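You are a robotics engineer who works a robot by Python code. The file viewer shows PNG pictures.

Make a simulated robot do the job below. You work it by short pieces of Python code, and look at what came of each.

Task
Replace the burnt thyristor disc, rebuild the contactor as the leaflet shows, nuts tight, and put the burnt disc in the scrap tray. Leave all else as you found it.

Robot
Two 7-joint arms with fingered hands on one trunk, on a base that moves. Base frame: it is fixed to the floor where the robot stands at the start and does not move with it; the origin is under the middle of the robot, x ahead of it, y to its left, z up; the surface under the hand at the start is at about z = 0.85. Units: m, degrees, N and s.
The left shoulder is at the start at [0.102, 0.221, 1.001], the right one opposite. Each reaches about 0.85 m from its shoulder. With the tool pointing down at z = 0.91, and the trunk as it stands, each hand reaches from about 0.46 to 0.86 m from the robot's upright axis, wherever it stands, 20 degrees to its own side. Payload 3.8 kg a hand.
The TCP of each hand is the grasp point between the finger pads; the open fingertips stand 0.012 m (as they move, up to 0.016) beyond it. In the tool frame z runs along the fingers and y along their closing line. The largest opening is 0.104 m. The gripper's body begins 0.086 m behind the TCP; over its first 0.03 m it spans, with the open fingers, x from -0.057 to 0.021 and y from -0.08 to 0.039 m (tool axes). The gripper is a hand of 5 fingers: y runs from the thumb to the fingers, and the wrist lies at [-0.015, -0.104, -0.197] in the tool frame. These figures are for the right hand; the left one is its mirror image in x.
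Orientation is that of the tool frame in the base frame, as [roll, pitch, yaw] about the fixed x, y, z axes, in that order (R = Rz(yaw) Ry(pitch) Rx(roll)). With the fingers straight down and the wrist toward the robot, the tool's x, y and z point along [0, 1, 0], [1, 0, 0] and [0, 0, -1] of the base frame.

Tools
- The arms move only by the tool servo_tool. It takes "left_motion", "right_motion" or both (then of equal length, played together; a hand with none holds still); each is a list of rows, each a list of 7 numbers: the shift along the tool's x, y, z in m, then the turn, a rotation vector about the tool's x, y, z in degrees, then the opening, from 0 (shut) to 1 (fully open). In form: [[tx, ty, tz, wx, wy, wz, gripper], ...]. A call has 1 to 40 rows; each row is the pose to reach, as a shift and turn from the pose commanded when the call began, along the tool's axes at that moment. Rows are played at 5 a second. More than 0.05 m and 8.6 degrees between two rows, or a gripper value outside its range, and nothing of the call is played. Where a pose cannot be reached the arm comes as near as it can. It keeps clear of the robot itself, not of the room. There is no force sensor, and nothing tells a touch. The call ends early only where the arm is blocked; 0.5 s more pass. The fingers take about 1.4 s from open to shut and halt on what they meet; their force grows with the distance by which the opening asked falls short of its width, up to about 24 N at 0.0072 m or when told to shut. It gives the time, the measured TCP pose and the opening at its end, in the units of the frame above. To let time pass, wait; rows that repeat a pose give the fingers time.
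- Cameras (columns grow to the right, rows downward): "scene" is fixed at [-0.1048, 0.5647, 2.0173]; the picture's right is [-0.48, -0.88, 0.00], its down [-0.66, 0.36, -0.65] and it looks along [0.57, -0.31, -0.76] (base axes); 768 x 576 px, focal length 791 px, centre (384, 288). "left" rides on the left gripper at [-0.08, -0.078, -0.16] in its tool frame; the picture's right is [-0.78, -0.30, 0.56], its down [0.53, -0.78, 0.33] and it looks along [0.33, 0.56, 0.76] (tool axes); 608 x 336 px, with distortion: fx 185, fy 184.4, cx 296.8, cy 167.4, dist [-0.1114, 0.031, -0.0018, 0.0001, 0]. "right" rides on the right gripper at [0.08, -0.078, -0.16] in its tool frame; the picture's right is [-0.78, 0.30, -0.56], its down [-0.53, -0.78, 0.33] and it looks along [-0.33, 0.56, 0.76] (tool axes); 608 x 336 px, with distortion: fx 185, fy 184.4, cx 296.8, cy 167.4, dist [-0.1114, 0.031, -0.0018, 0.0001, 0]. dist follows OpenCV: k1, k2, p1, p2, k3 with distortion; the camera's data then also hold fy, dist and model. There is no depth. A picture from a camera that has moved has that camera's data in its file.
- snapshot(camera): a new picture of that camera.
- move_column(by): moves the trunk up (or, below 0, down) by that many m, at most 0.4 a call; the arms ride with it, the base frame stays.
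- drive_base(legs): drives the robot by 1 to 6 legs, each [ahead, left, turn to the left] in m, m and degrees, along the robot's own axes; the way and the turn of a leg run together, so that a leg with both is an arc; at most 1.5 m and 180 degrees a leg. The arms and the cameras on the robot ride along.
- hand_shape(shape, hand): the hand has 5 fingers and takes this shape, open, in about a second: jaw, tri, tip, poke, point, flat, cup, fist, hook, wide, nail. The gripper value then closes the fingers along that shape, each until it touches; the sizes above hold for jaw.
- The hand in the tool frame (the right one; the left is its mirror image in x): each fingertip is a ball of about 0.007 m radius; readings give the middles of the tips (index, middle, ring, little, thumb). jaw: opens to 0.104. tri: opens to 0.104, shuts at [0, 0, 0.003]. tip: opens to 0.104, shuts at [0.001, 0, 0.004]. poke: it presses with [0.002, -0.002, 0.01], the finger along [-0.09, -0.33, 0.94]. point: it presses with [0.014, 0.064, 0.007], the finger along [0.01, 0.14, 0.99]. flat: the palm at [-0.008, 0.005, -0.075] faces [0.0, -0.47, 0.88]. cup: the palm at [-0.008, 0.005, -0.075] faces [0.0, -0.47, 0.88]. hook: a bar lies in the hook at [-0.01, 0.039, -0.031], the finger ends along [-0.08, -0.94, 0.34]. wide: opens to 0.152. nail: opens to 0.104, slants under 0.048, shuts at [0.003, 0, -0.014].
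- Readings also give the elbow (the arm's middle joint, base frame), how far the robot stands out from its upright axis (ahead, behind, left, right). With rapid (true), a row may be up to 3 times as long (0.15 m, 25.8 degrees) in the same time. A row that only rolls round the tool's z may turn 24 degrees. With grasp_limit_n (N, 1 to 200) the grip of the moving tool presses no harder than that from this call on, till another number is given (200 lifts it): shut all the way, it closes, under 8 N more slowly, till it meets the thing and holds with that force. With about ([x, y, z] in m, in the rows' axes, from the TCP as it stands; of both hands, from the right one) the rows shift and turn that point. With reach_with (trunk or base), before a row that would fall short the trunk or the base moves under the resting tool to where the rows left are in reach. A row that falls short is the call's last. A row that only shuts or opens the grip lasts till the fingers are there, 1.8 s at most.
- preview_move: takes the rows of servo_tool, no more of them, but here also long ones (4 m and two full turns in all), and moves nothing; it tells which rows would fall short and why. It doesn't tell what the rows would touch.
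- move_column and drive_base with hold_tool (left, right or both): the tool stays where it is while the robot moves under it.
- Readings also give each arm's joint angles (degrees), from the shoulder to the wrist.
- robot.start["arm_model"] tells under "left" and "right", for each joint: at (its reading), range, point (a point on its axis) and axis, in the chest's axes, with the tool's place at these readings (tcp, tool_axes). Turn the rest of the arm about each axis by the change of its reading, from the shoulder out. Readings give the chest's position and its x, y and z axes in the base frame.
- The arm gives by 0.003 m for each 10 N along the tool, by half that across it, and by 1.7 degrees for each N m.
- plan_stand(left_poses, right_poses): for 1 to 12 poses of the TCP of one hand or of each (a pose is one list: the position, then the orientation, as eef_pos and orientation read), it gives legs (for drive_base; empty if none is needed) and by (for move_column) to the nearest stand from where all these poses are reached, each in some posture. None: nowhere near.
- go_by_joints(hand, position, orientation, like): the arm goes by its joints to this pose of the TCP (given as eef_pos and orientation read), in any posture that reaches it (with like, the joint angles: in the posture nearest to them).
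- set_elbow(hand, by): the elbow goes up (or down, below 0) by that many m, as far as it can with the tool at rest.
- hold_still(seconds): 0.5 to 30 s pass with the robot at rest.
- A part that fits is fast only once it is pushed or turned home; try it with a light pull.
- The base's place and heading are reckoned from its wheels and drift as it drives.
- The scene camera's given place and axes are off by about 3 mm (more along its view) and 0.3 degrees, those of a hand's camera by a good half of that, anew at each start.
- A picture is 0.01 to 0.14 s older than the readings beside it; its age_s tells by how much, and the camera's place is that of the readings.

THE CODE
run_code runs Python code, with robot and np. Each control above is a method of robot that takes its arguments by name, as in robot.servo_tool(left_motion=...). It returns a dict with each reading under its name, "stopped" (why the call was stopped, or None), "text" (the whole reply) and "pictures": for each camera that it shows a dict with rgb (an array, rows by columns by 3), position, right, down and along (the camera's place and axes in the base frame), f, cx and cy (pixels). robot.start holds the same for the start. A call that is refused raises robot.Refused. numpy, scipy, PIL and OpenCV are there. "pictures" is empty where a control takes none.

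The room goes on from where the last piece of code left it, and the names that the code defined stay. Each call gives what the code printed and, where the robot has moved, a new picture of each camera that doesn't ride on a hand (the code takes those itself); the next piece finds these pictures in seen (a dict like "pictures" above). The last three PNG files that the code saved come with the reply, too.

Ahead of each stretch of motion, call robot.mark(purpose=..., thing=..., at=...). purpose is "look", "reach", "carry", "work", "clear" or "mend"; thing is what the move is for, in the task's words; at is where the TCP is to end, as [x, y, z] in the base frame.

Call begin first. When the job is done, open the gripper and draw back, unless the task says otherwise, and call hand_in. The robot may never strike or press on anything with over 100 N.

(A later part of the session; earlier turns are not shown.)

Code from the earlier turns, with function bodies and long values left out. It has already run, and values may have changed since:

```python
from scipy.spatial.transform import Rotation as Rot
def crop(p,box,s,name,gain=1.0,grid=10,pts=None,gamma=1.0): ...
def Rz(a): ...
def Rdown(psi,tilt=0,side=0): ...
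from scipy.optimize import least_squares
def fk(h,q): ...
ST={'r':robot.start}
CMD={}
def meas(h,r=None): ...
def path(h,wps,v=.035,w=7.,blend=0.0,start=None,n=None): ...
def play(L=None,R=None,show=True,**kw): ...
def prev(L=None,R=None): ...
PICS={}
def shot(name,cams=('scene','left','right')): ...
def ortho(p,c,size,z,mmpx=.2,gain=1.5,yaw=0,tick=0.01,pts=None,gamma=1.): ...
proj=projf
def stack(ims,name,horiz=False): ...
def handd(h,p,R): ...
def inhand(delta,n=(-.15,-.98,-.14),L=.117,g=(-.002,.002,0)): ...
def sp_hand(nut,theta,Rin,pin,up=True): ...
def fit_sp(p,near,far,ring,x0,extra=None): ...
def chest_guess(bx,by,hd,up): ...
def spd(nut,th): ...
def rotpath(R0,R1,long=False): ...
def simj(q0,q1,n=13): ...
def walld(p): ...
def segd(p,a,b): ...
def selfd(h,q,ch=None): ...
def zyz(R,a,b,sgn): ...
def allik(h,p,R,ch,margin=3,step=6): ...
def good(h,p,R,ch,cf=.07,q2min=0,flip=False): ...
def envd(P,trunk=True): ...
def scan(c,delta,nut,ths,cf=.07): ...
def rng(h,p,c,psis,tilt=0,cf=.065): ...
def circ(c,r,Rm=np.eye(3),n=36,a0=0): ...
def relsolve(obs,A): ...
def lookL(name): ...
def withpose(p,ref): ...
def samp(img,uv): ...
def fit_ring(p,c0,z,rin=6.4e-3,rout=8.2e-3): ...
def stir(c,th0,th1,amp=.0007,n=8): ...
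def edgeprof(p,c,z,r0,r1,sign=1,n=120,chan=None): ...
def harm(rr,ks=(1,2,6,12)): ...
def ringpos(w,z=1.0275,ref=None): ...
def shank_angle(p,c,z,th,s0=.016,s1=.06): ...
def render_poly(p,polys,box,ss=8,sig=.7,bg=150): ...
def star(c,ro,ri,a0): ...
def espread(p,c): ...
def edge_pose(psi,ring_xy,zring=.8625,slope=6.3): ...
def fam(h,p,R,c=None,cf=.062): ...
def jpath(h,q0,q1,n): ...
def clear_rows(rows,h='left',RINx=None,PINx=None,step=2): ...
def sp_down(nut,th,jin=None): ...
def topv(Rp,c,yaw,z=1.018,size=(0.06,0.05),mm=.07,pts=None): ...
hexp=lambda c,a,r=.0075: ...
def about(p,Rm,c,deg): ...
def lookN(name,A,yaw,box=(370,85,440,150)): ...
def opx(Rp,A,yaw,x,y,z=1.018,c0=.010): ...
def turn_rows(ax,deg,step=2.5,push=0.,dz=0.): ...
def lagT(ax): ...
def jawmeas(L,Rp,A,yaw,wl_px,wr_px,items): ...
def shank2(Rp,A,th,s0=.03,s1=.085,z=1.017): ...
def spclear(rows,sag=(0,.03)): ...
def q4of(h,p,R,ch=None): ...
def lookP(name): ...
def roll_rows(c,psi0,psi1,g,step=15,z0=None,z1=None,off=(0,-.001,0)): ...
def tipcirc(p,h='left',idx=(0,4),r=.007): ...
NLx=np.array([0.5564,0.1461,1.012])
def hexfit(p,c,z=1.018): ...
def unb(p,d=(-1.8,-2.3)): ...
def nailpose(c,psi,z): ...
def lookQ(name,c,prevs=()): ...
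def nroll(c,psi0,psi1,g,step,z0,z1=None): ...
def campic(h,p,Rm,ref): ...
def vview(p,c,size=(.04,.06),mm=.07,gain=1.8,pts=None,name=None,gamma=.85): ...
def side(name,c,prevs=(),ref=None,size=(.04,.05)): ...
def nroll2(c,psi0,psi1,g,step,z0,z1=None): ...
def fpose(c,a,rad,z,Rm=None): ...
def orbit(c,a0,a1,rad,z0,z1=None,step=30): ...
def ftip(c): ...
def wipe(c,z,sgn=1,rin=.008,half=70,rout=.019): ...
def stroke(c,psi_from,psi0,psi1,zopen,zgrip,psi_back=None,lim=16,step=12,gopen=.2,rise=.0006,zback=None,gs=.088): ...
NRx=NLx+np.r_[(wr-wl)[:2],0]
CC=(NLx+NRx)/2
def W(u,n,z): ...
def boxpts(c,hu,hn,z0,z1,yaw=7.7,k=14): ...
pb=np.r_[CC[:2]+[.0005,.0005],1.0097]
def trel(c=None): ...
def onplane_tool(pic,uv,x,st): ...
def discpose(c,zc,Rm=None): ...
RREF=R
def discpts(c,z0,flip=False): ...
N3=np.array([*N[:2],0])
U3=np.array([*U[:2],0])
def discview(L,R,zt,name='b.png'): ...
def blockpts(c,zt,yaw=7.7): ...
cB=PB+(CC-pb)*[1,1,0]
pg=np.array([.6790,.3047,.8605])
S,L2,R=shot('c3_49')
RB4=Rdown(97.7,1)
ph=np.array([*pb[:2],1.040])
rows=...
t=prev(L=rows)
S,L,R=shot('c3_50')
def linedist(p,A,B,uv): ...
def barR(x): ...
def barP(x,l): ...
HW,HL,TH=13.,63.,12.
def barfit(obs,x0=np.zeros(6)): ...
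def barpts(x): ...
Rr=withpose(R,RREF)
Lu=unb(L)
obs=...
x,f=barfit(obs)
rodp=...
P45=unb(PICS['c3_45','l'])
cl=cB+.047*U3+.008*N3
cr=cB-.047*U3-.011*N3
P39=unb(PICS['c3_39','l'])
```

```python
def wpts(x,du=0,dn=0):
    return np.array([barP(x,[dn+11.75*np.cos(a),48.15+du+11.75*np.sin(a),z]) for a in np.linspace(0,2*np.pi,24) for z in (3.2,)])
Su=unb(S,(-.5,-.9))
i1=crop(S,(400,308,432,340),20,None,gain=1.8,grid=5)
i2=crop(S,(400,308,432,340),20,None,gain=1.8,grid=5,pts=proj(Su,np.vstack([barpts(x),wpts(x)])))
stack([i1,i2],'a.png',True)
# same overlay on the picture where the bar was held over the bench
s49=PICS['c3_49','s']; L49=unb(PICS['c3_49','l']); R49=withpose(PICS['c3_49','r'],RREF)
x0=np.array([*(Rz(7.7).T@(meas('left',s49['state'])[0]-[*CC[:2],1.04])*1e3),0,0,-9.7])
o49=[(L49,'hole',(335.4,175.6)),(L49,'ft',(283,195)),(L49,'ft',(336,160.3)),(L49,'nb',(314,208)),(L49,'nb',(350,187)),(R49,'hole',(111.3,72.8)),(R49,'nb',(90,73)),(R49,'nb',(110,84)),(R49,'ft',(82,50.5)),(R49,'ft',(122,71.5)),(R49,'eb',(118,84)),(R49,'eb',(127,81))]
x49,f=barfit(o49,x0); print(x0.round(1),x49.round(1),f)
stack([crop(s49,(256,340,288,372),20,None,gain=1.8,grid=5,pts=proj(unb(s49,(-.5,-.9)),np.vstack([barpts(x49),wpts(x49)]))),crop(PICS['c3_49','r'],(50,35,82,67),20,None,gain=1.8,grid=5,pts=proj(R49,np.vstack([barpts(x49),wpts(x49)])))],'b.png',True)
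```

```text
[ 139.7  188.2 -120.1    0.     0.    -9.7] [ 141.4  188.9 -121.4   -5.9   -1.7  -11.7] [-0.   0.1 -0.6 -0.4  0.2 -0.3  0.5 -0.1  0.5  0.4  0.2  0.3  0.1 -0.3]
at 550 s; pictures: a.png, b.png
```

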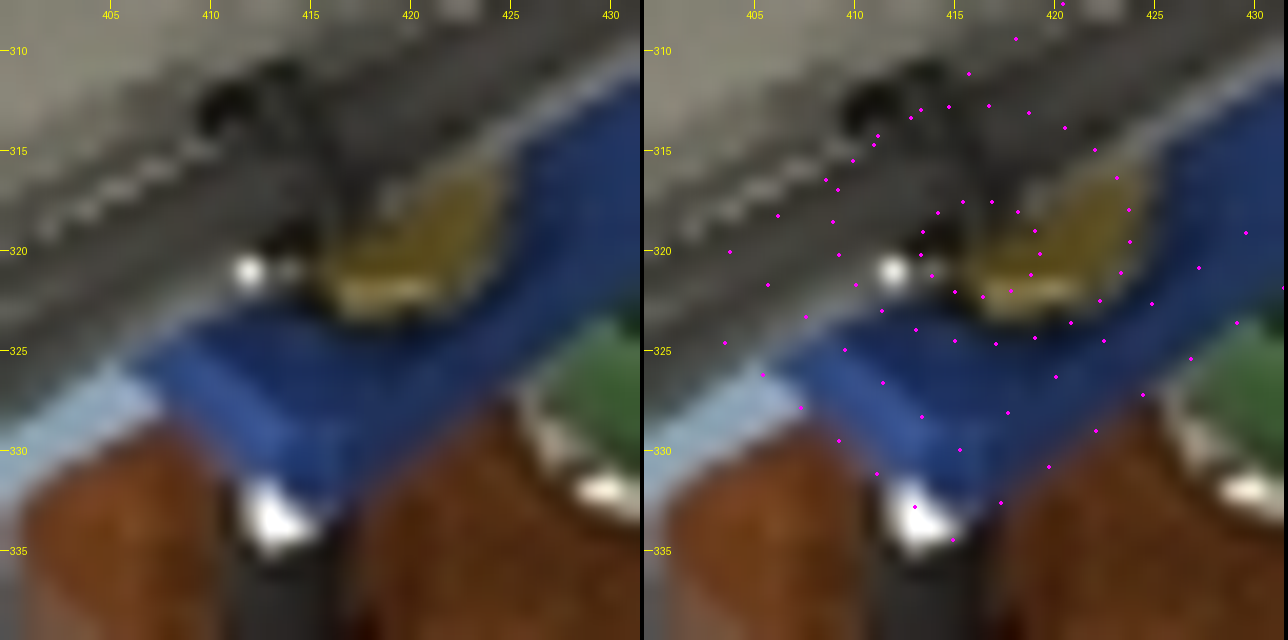

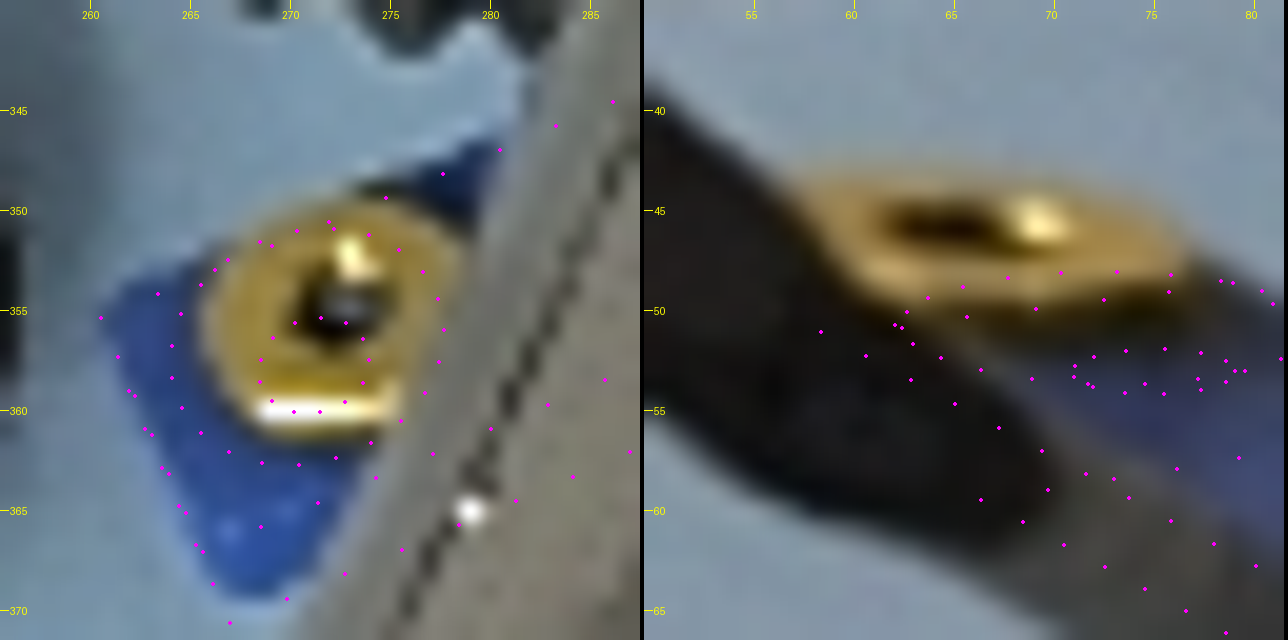

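```python
def barcorrect(x,du=.0007,dz=0.):
    Rc=Rz(7.7)@barR(x).T; c=barP(x,[0,0,-6]); tgt=np.array([*CC[:2],c[2]+dz])+du*U3
    p,Rm=CMD['left']; return tgt+Rc@(p-c),Rc@Rm
q,Rq=barcorrect(x,dz=.0005); print(q,Rot.from_matrix(Rq).as_euler('xyz',degrees=True))
play(L=path('left',[(q,Rq,0.)],n=2))
S,L,R=shot('c3_51'); print(np.array(ST['r']['left_fingertips'])[[0,1,4]].round(4).tolist())
Rr=withpose(R,RREF); Lu=unb(L); xe=np.array([0,.7,x[2]+.5,0,0,0])
crop(R,(0,20,160,150),7,'b.png',gain=1.8,pts=proj(Rr,np.vstack([barpts(xe),rodp])))
crop(L,(270,140,370,225),9,'a.png',gain=1.8,pts=proj(Lu,np.vstack([barpts(xe),rodp])))
crop(S,(390,290,480,350),12,'c.png',gain=1.8,pts=proj(unb(S,(-.5,-.9)),np.vstack([barpts(xe),rodp])))
```

```text
[0.5647 0.098  1.0404] [-179.309    -0.3084   91.3734]
left t=550.6 p=[0.5652 0.0983 1.0377] o=[-179.2   -0.3   91.5] w=0.0260 q=[98, 44, -98, 109, 56, -78, 83] | err mm [ 0.5  0.3 -2.7] deg [-0.   0.1  0.1]
[[-0.0082, 0.02, 0.0044], [0.0088, 0.02, 0.0033], [-0.0012, -0.0181, 0.0021]]
at 551 s; pictures: scene, b.png, a.png, c.png
```

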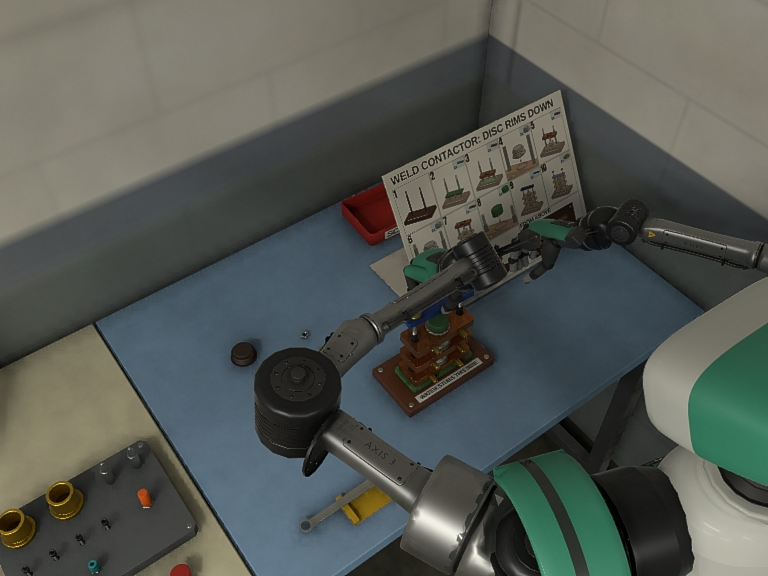

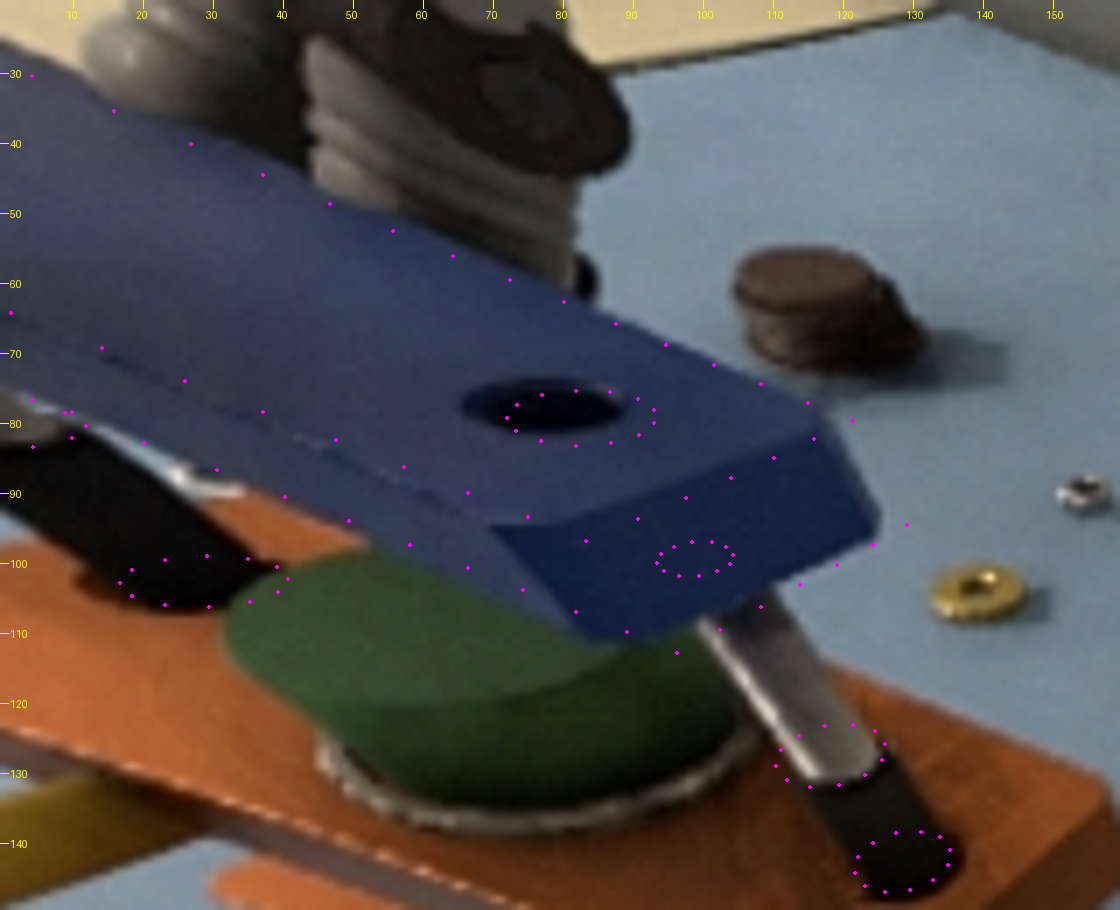

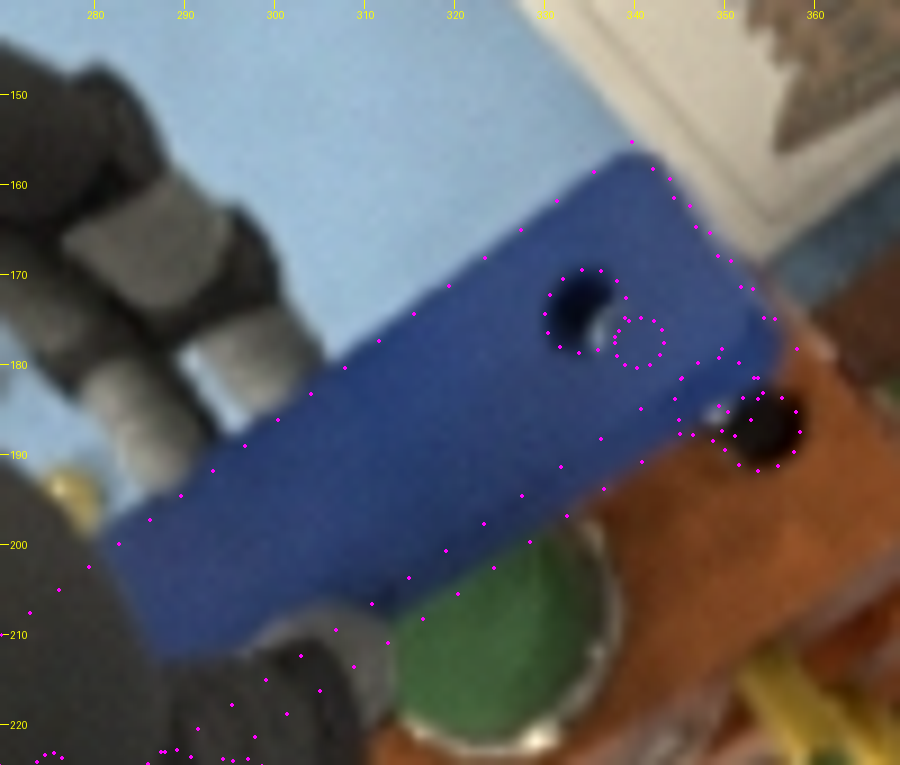

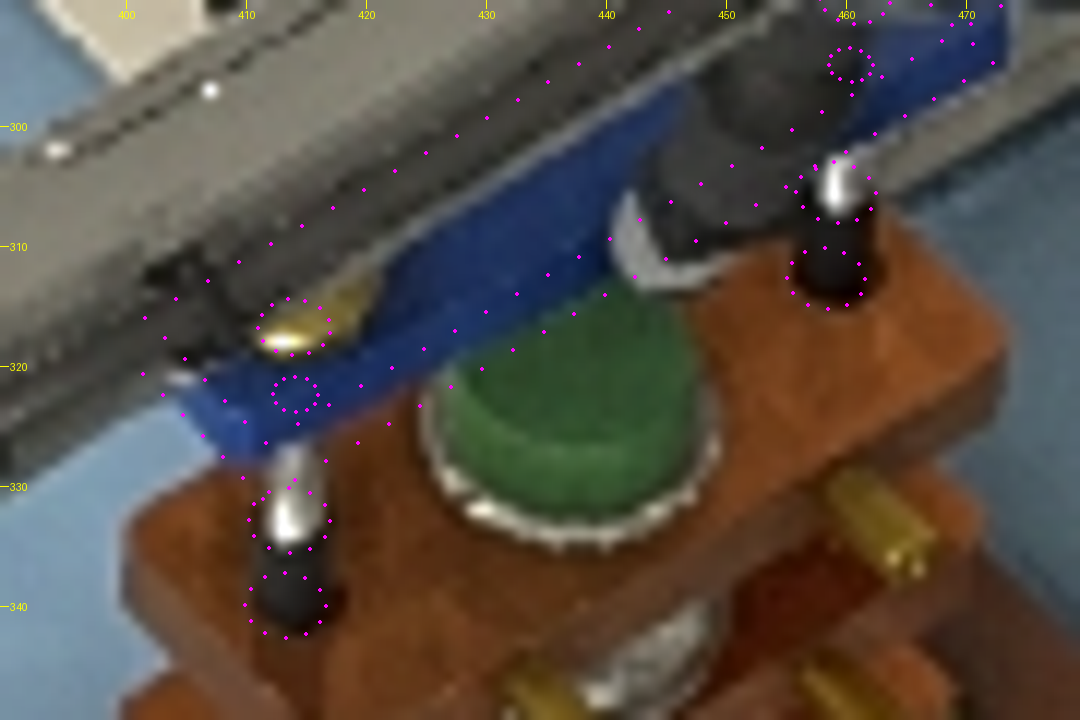

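```python
Su=unb(S,(-.5,-.9))
obs=[(Rr,'hole',(77.3,77.3)),(Rr,'nt',(15,70.3)),(Rr,'nt',(65,92)),(Rr,'ft',(3,26.5)),(Rr,'ft',(108,73.5)),(Rr,'et',(82,93.5)),(Rr,'et',(113,81)),(Rr,'eb',(96,109)),(Rr,'eb',(122,97.3)),(Rr,'nb',(20,82)),(Rr,'nb',(78,107)),
     (Lu,'hole',(334.7,174.2)),(Lu,'ft',(284,196)),(Lu,'ft',(335,158.6)),(Lu,'nb',(316,206.7)),(Lu,'nb',(352,183.5)),(Su,'nb',(418,324.3)),(Su,'nb',(435,315.8)),(Su,'nb',(469,298.3))]
def barrep(obs):
    x,f=barfit(obs); print(x.round(2),f)
    for s,rod in((-1,NRx),(1,NLx)):
        h=barP(x,[0,s*48.15,-TH]); print(s,'u %.1f n %.1f z %.4f'%((h-rod)@U3*1e3,(h-rod)@N3*1e3,h[2]))
    return x
x=barrep(obs); x_=barrep(obs[:-3])
crop(R,(0,20,160,150),7,'b.png',gain=1.8,pts=proj(Rr,np.vstack([barpts(x),rodp])))
crop(S,(390,290,480,350),12,'c.png',gain=1.8,pts=proj(Su,np.vstack([barpts(x),rodp,wpts(x)])))
```

```text
[ 0.81  0.17  0.63 -0.78 -1.71 -3.34] [ 0.6  0.3  0.6  0.5  0.2 -0.8 -0.1 -0.5  0.6 -1.1  0.5  0.2  0.5  0.6 -0.4 -1.3 -0.7 -0.7 -0.2  0.3  0.8]
-1 u 0.1 n -1.7 z 1.0293
1 u -0.1 n 4.0 z 1.0280
[ 0.76  0.16  0.68 -0.75 -1.75 -3.25] [ 0.6  0.2  0.6  0.6  0.2 -0.7 -0.1 -0.6  0.6 -1.1  0.5  0.3  0.4  0.5 -0.4 -1.2 -0.7 -0.7]
-1 u 0.1 n -1.7 z 1.0293
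1 u -0.1 n 3.9 z 1.0281
at 551 s; pictures: b.png, c.png
```

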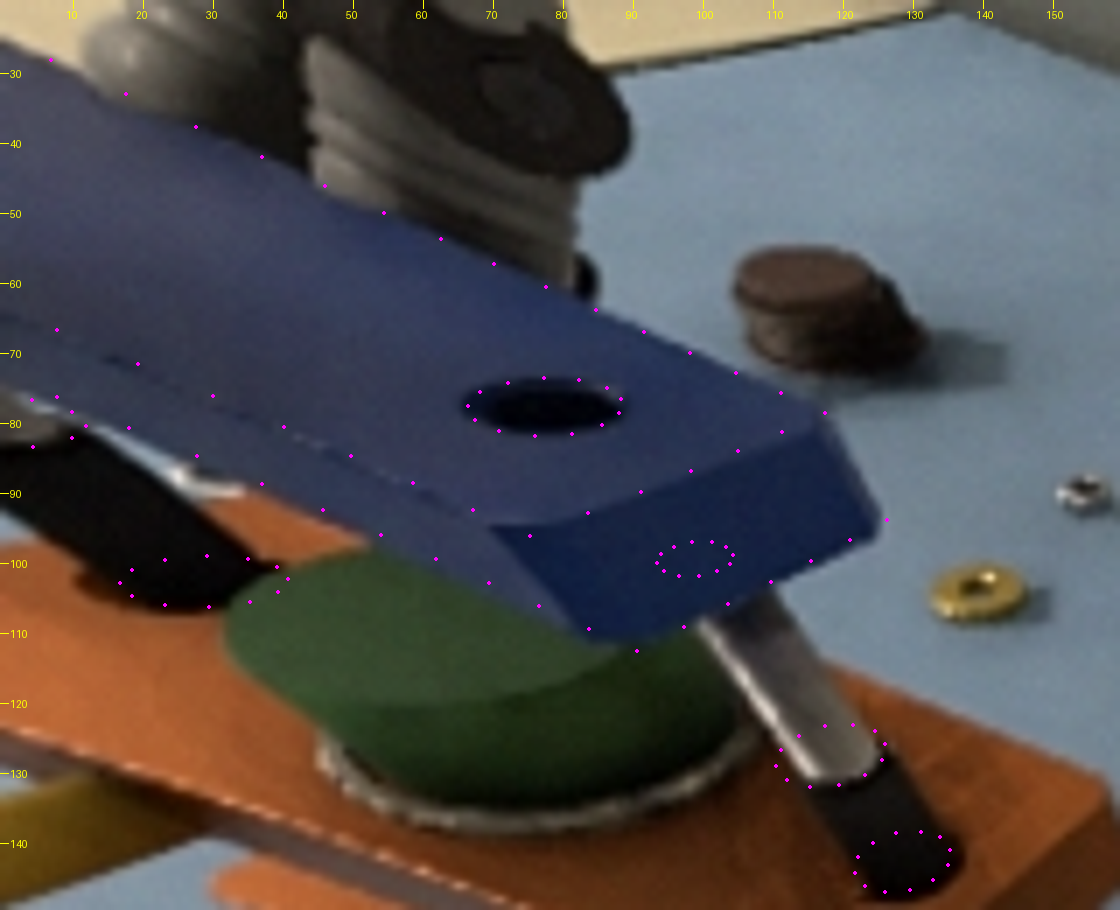

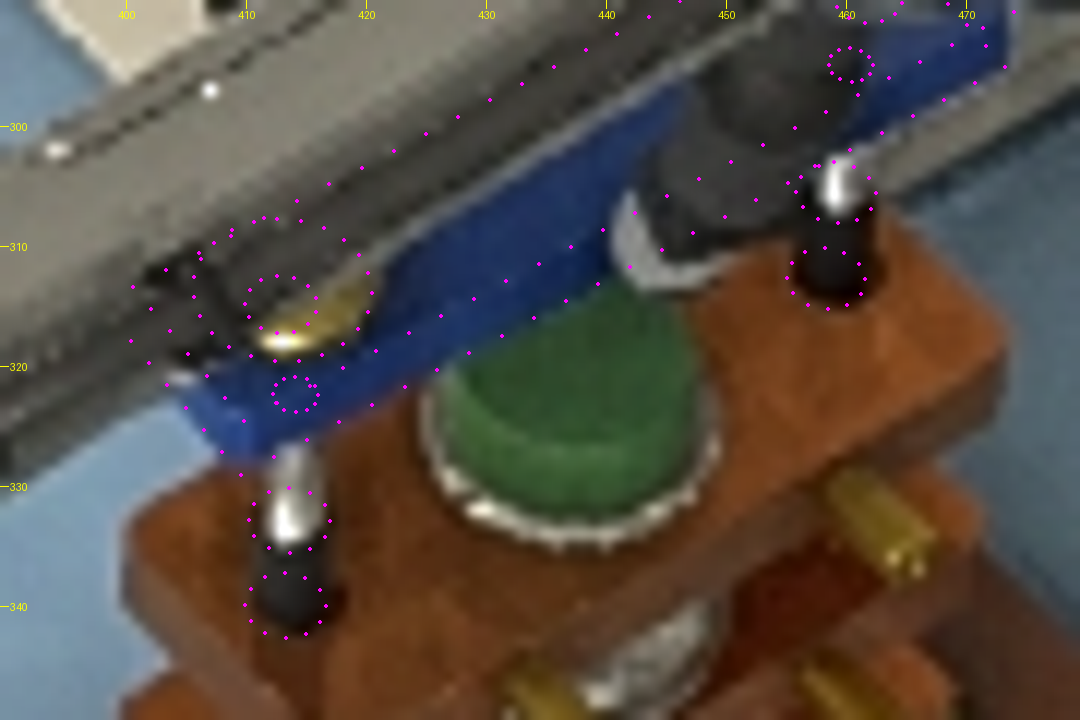

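```python
xx=x.copy(); xx[3]=0; xx[4]=0
Rc=Rz(3.3); c=barP(x,[0,0,-6]); p,Rm=CMD['left']
q=np.array([*CC[:2],c[2]-.001])+.0005*U3+Rc@(p-c); Rq=Rc@Rm
play(L=[((p+q)/2,Rz(1.65)@Rm,.21),(q,Rq,.21)],grasp_limit_n=200)
S,L,R=shot('c3_52'); print(np.array(ST['r']['left_fingertips'])[[0,1,4]].round(4).tolist())
Rr=withpose(R,RREF); Lu=unb(L); Su=unb(S,(-.5,-.9)); xe=np.array([0,.5,x[2]-1,x[3],x[4],0])
def barshow(xe):
    crop(R,(0,20,160,150),7,'b.png',gain=1.8,pts=proj(withpose(R,RREF),np.vstack([barpts(xe),rodp])))
    crop(L,(270,140,370,225),9,'a.png',gain=1.8,pts=proj(unb(L),np.vstack([barpts(xe),rodp])))
    crop(S,(390,290,480,350),12,'c.png',gain=1.8,pts=proj(unb(S,(-.5,-.9)),np.vstack([barpts(xe),rodp])))
barshow(xe)
```

```text
left t=551.5 p=[0.5632 0.0977 1.0398] o=[-179.1   -0.2   94.6] w=0.0256 q=[98, 43, -98, 109, 56, -81, 86] | err mm [-0.5 -0.6  0.4] deg [-0.1  0.2 -0.1]
[[-0.0093, 0.02, 0.004], [0.0088, 0.02, 0.0033], [-0.0012, -0.0181, 0.0021]]
at 551 s; pictures: scene, b.png, a.png, c.png
```

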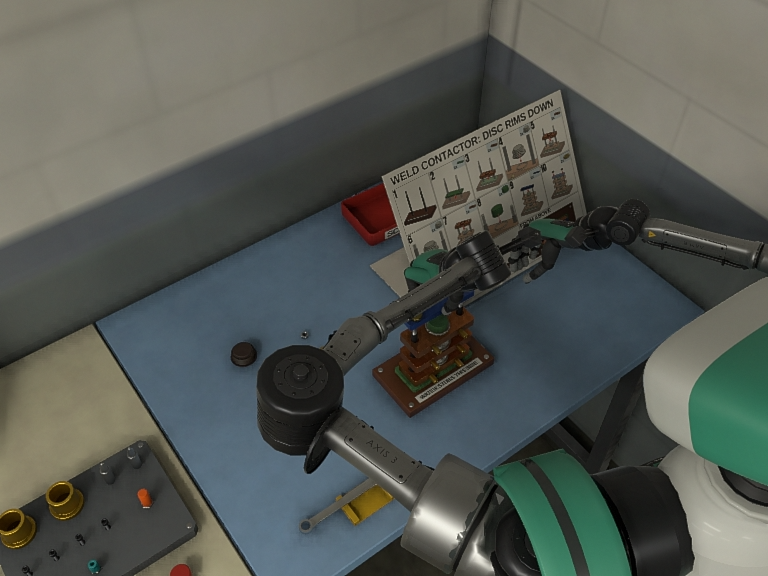

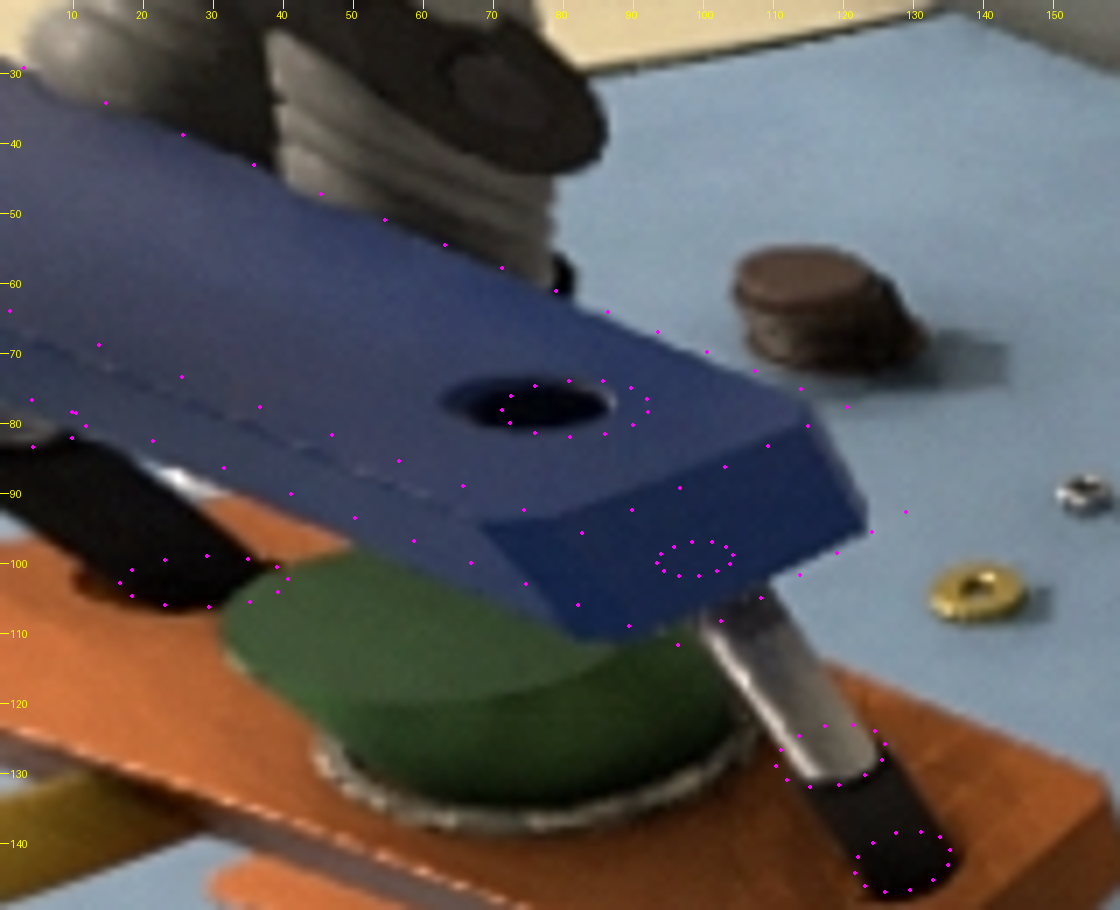

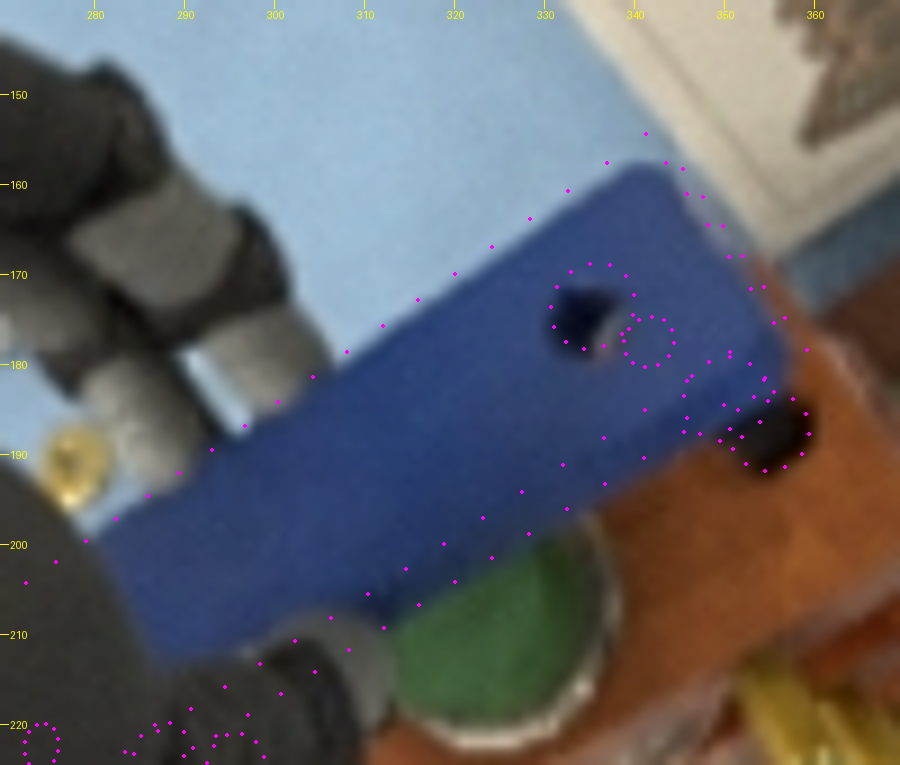

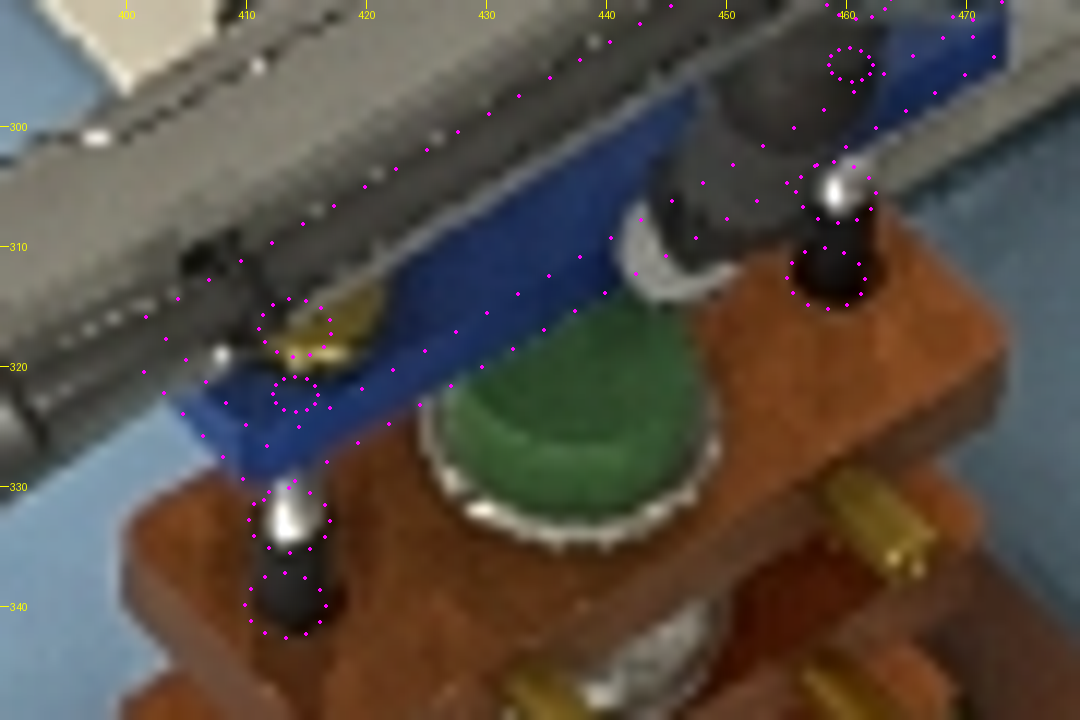

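```python
obs=[(Rr,'hole',(75.2,77.0)),(Rr,'nt',(6,68.7)),(Rr,'nt',(60,90)),(Rr,'ft',(3,29)),(Rr,'ft',(106,72.5)),(Rr,'et',(80,93)),(Rr,'et',(112,80)),(Rr,'eb',(94,109)),(Rr,'eb',(120,97)),(Rr,'nb',(20,85.5)),(Rr,'nb',(76,107.5)),
     (Lu,'hole',(334.8,175.5)),(Lu,'ft',(284,196.5)),(Lu,'ft',(336,159.8)),(Lu,'nb',(316,207.5)),(Lu,'nb',(352,185.5)),(Su,'nb',(418,326)),(Su,'nb',(435,316.8)),(Su,'nb',(469,298))]
x=barrep(obs)
Rc=Rz(-x[5]); c=barP(x,[0,0,-12]); p,Rm=CMD['left']
q=np.array([*CC[:2],1.027])+.0005*U3+Rc@(p-c); Rq=Rc@Rm; print(q-p)
play(L=[((p+q)/2,Rz(-x[5]/2)@Rm,.21),(q,Rq,.21)])
S,L,R=shot('c3_53'); print(np.array(ST['r']['left_fingertips'])[[0,1,4]].round(4).tolist())
Rr=withpose(R,RREF); Lu=unb(L); Su=unb(S,(-.5,-.9)); xe=np.array([-.3,.5,-1,x[3],x[4],0]); barshow(xe)
```

```text
[-1.22  1.3   0.6  -0.75 -1.18 -1.62] [-0.   0.3  0.8  0.2 -0.3 -1.5  0.1 -0.4  0.6 -1.   1.5  0.8  0.7  0.3  0.1 -0.8 -0.5 -0.5 -0.7 -0.2  0.3]
-1 u 1.2 n -2.4 z 1.0292
1 u 1.1 n 0.4 z 1.0280
[ 0.0011 -0.0004 -0.0016]
left t=552.2 p=[0.5646 0.0977 1.0374] o=[-179.    -0.2   96.4] w=0.0259 q=[98, 43, -98, 108, 56, -82, 88] | err mm [-0.2 -0.2 -0.4] deg [-0.1  0.3  0.1]
[[-0.008, 0.02, 0.0038], [0.0079, 0.0206, 0.0027], [0.0002, -0.018, 0.0016]]
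at 552 s; pictures: scene, b.png, a.png, c.png
```

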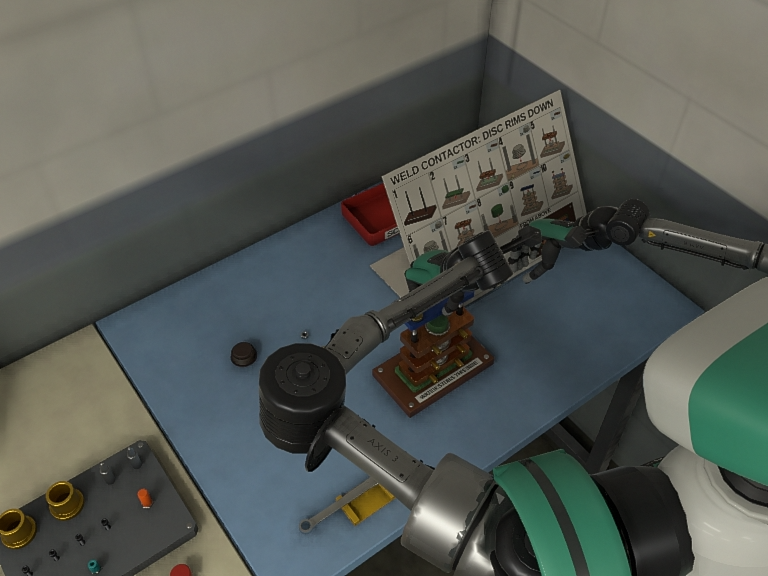

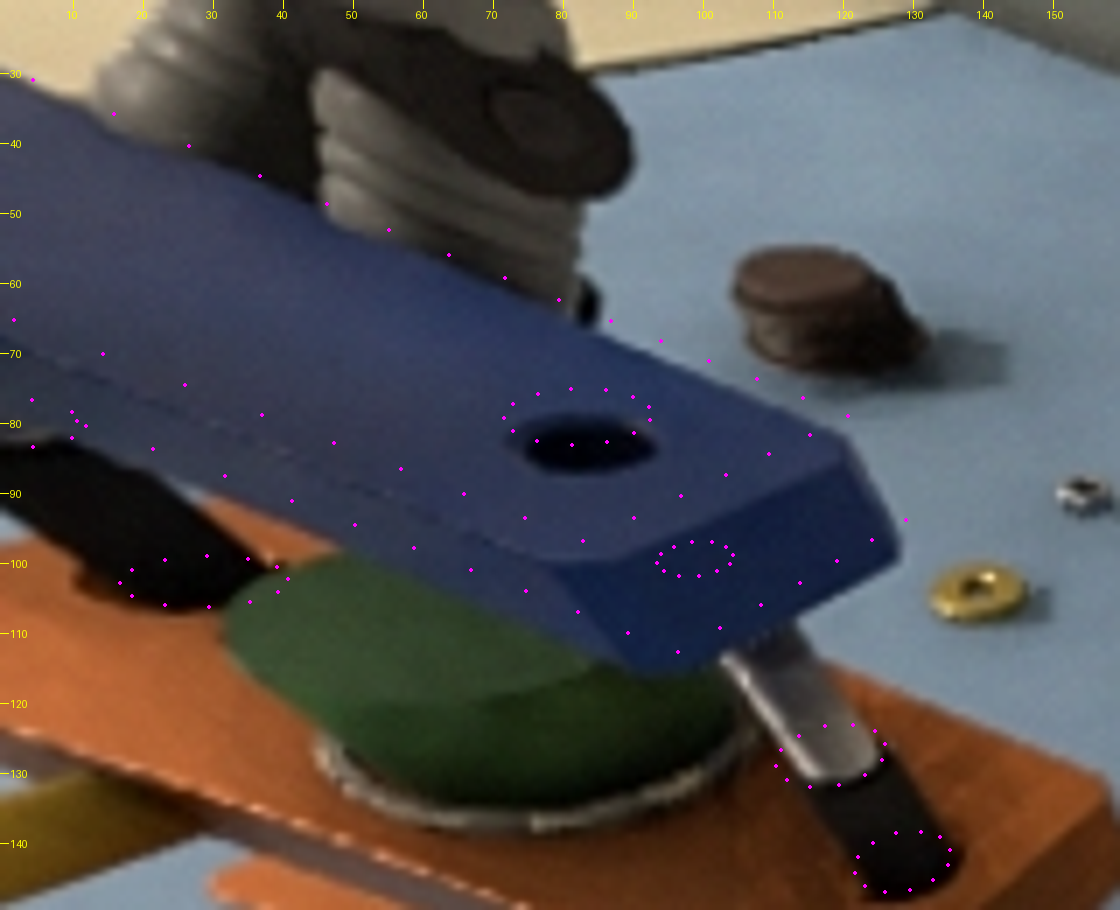

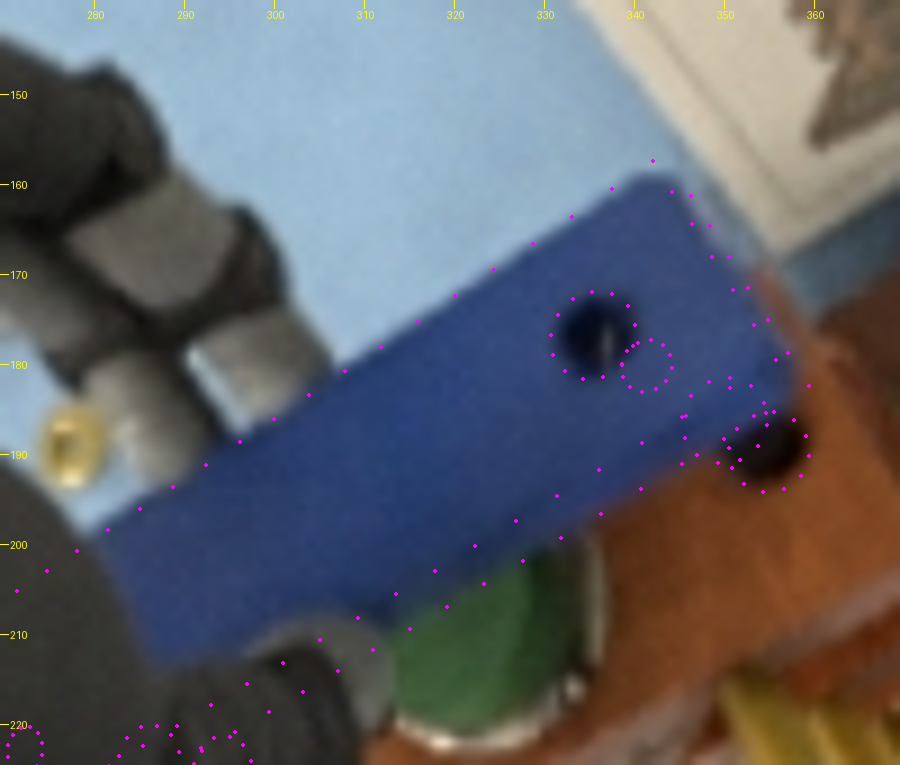

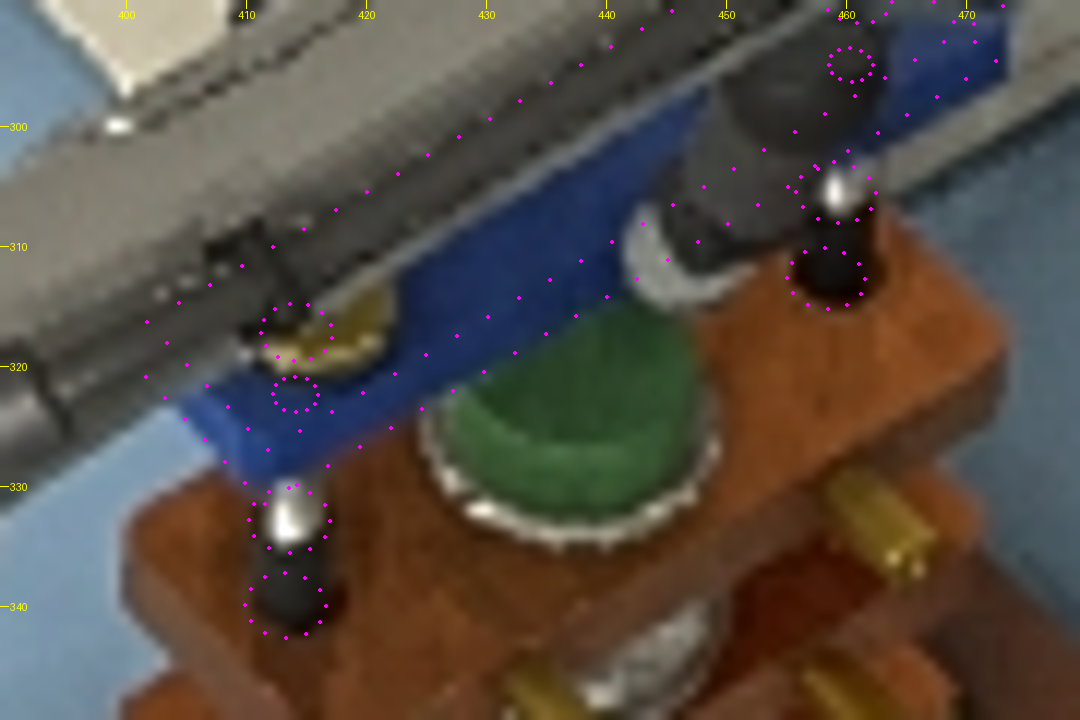

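```python
obs=[(Rr,'hole',(82.8,82.8)),(Rr,'nt',(6,71)),(Rr,'nt',(70,96.3)),(Rr,'ft',(3,30.8)),(Rr,'ft',(112,78.3)),(Rr,'et',(92,98.3)),(Rr,'et',(118,86.5)),(Rr,'eb',(103,113)),(Rr,'eb',(125,101)),(Rr,'nb',(22,86.5)),(Rr,'nb',(84,113)),
     (Lu,'hole',(335.7,176.8)),(Lu,'ft',(284,195.5)),(Lu,'ft',(337,161.3)),(Lu,'nb',(316,207.8)),(Lu,'nb',(353,187.3)),(Su,'nb',(418,326.3)),(Su,'nb',(435,317.3)),(Su,'nb',(469,298.8))]
x=barrep(obs); barshow(x)
```

```text
[-0.14  0.94 -2.23  1.12 -2.6  -1.14] [ 1.   0.5  1.3  0.2  0.2 -0.9  0.1 -1.3  0.4 -0.8  1.1  1.7  0.7  1.6 -1.  -1.9 -1.3 -1.  -0.4  0.   0.4]
-1 u 1.2 n -0.6 z 1.0248
1 u 1.1 n 1.4 z 1.0268
at 552 s; pictures: b.png, a.png, c.png
```

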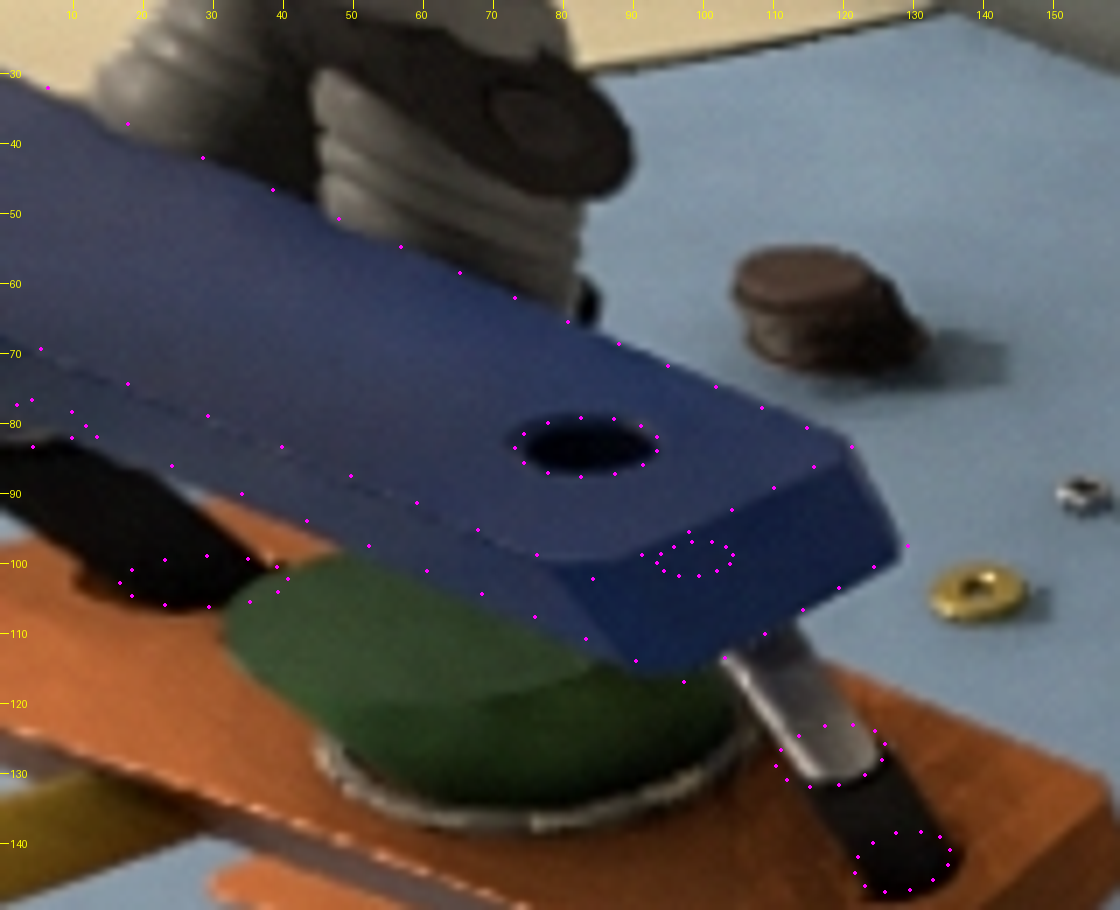

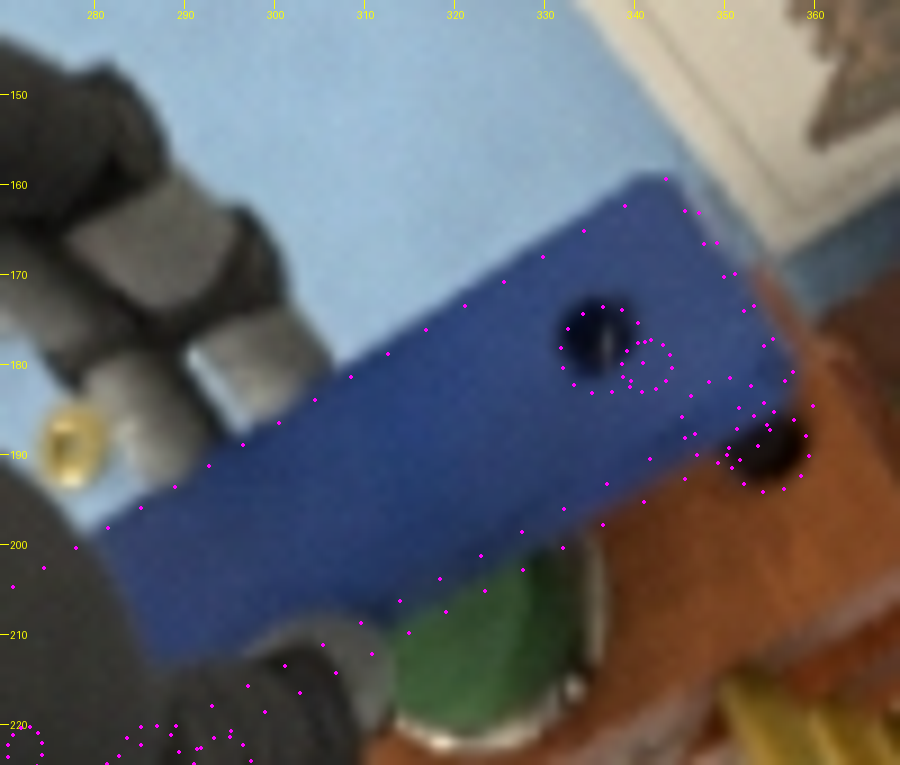

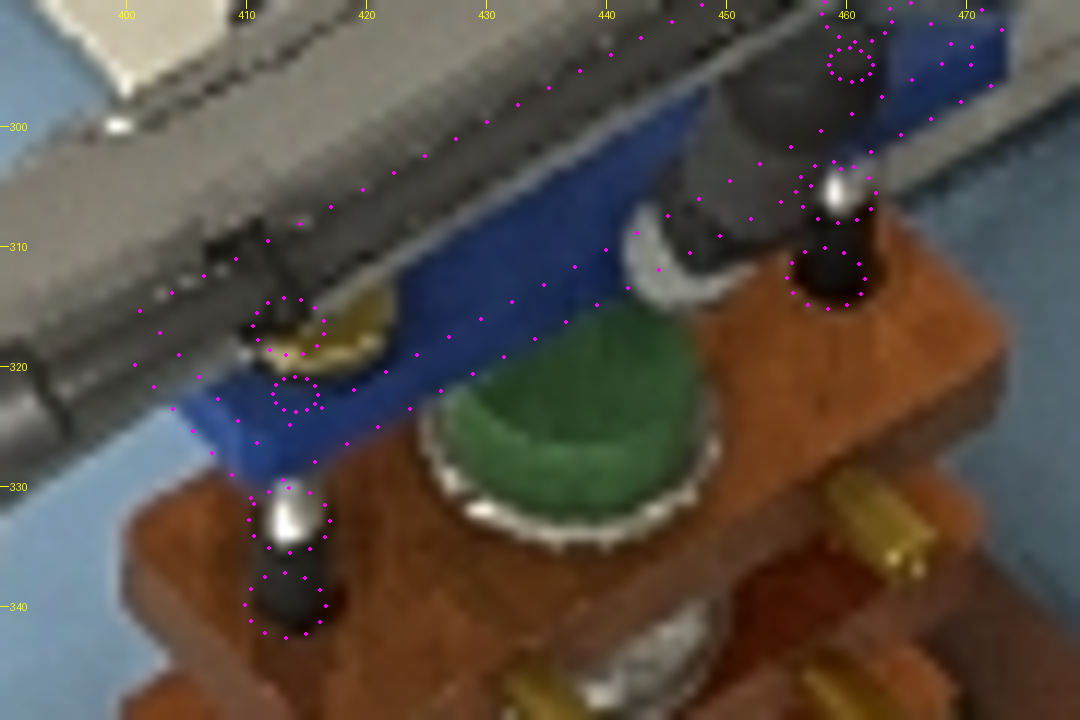

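```python
p,Rm=CMD['left']; Rq=Rz(1.1)@Rm; q=p-.0004*N3-.0004*U3
play(L=[(q,Rq,.21),(q+[0,0,-.003],Rq,.21),(q+[0,0,-.006],Rq,.21),(q+[0,0,-.009],Rq,.21)])
S,L,R=shot('c3_54'); print(np.array(ST['r']['left_fingertips'])[[0,1,4]].round(4).tolist())
xe=np.array([-.3,.5,x[2]-9,0,x[4],0]); barshow(xe)
```

```text
left t=553.7 p=[0.5624 0.097  1.0285] o=[-179.1   -0.3   97.4] w=0.0260 q=[97, 42, -99, 108, 55, -82, 90] | err mm [-2.1 -0.4 -0.3] deg [-0.   0.2  0. ]
[[-0.008, 0.02, 0.0038], [0.0079, 0.0206, 0.0027], [-0.0015, -0.0186, 0.0021]]
at 554 s; pictures: scene, b.png, a.png, c.png
```

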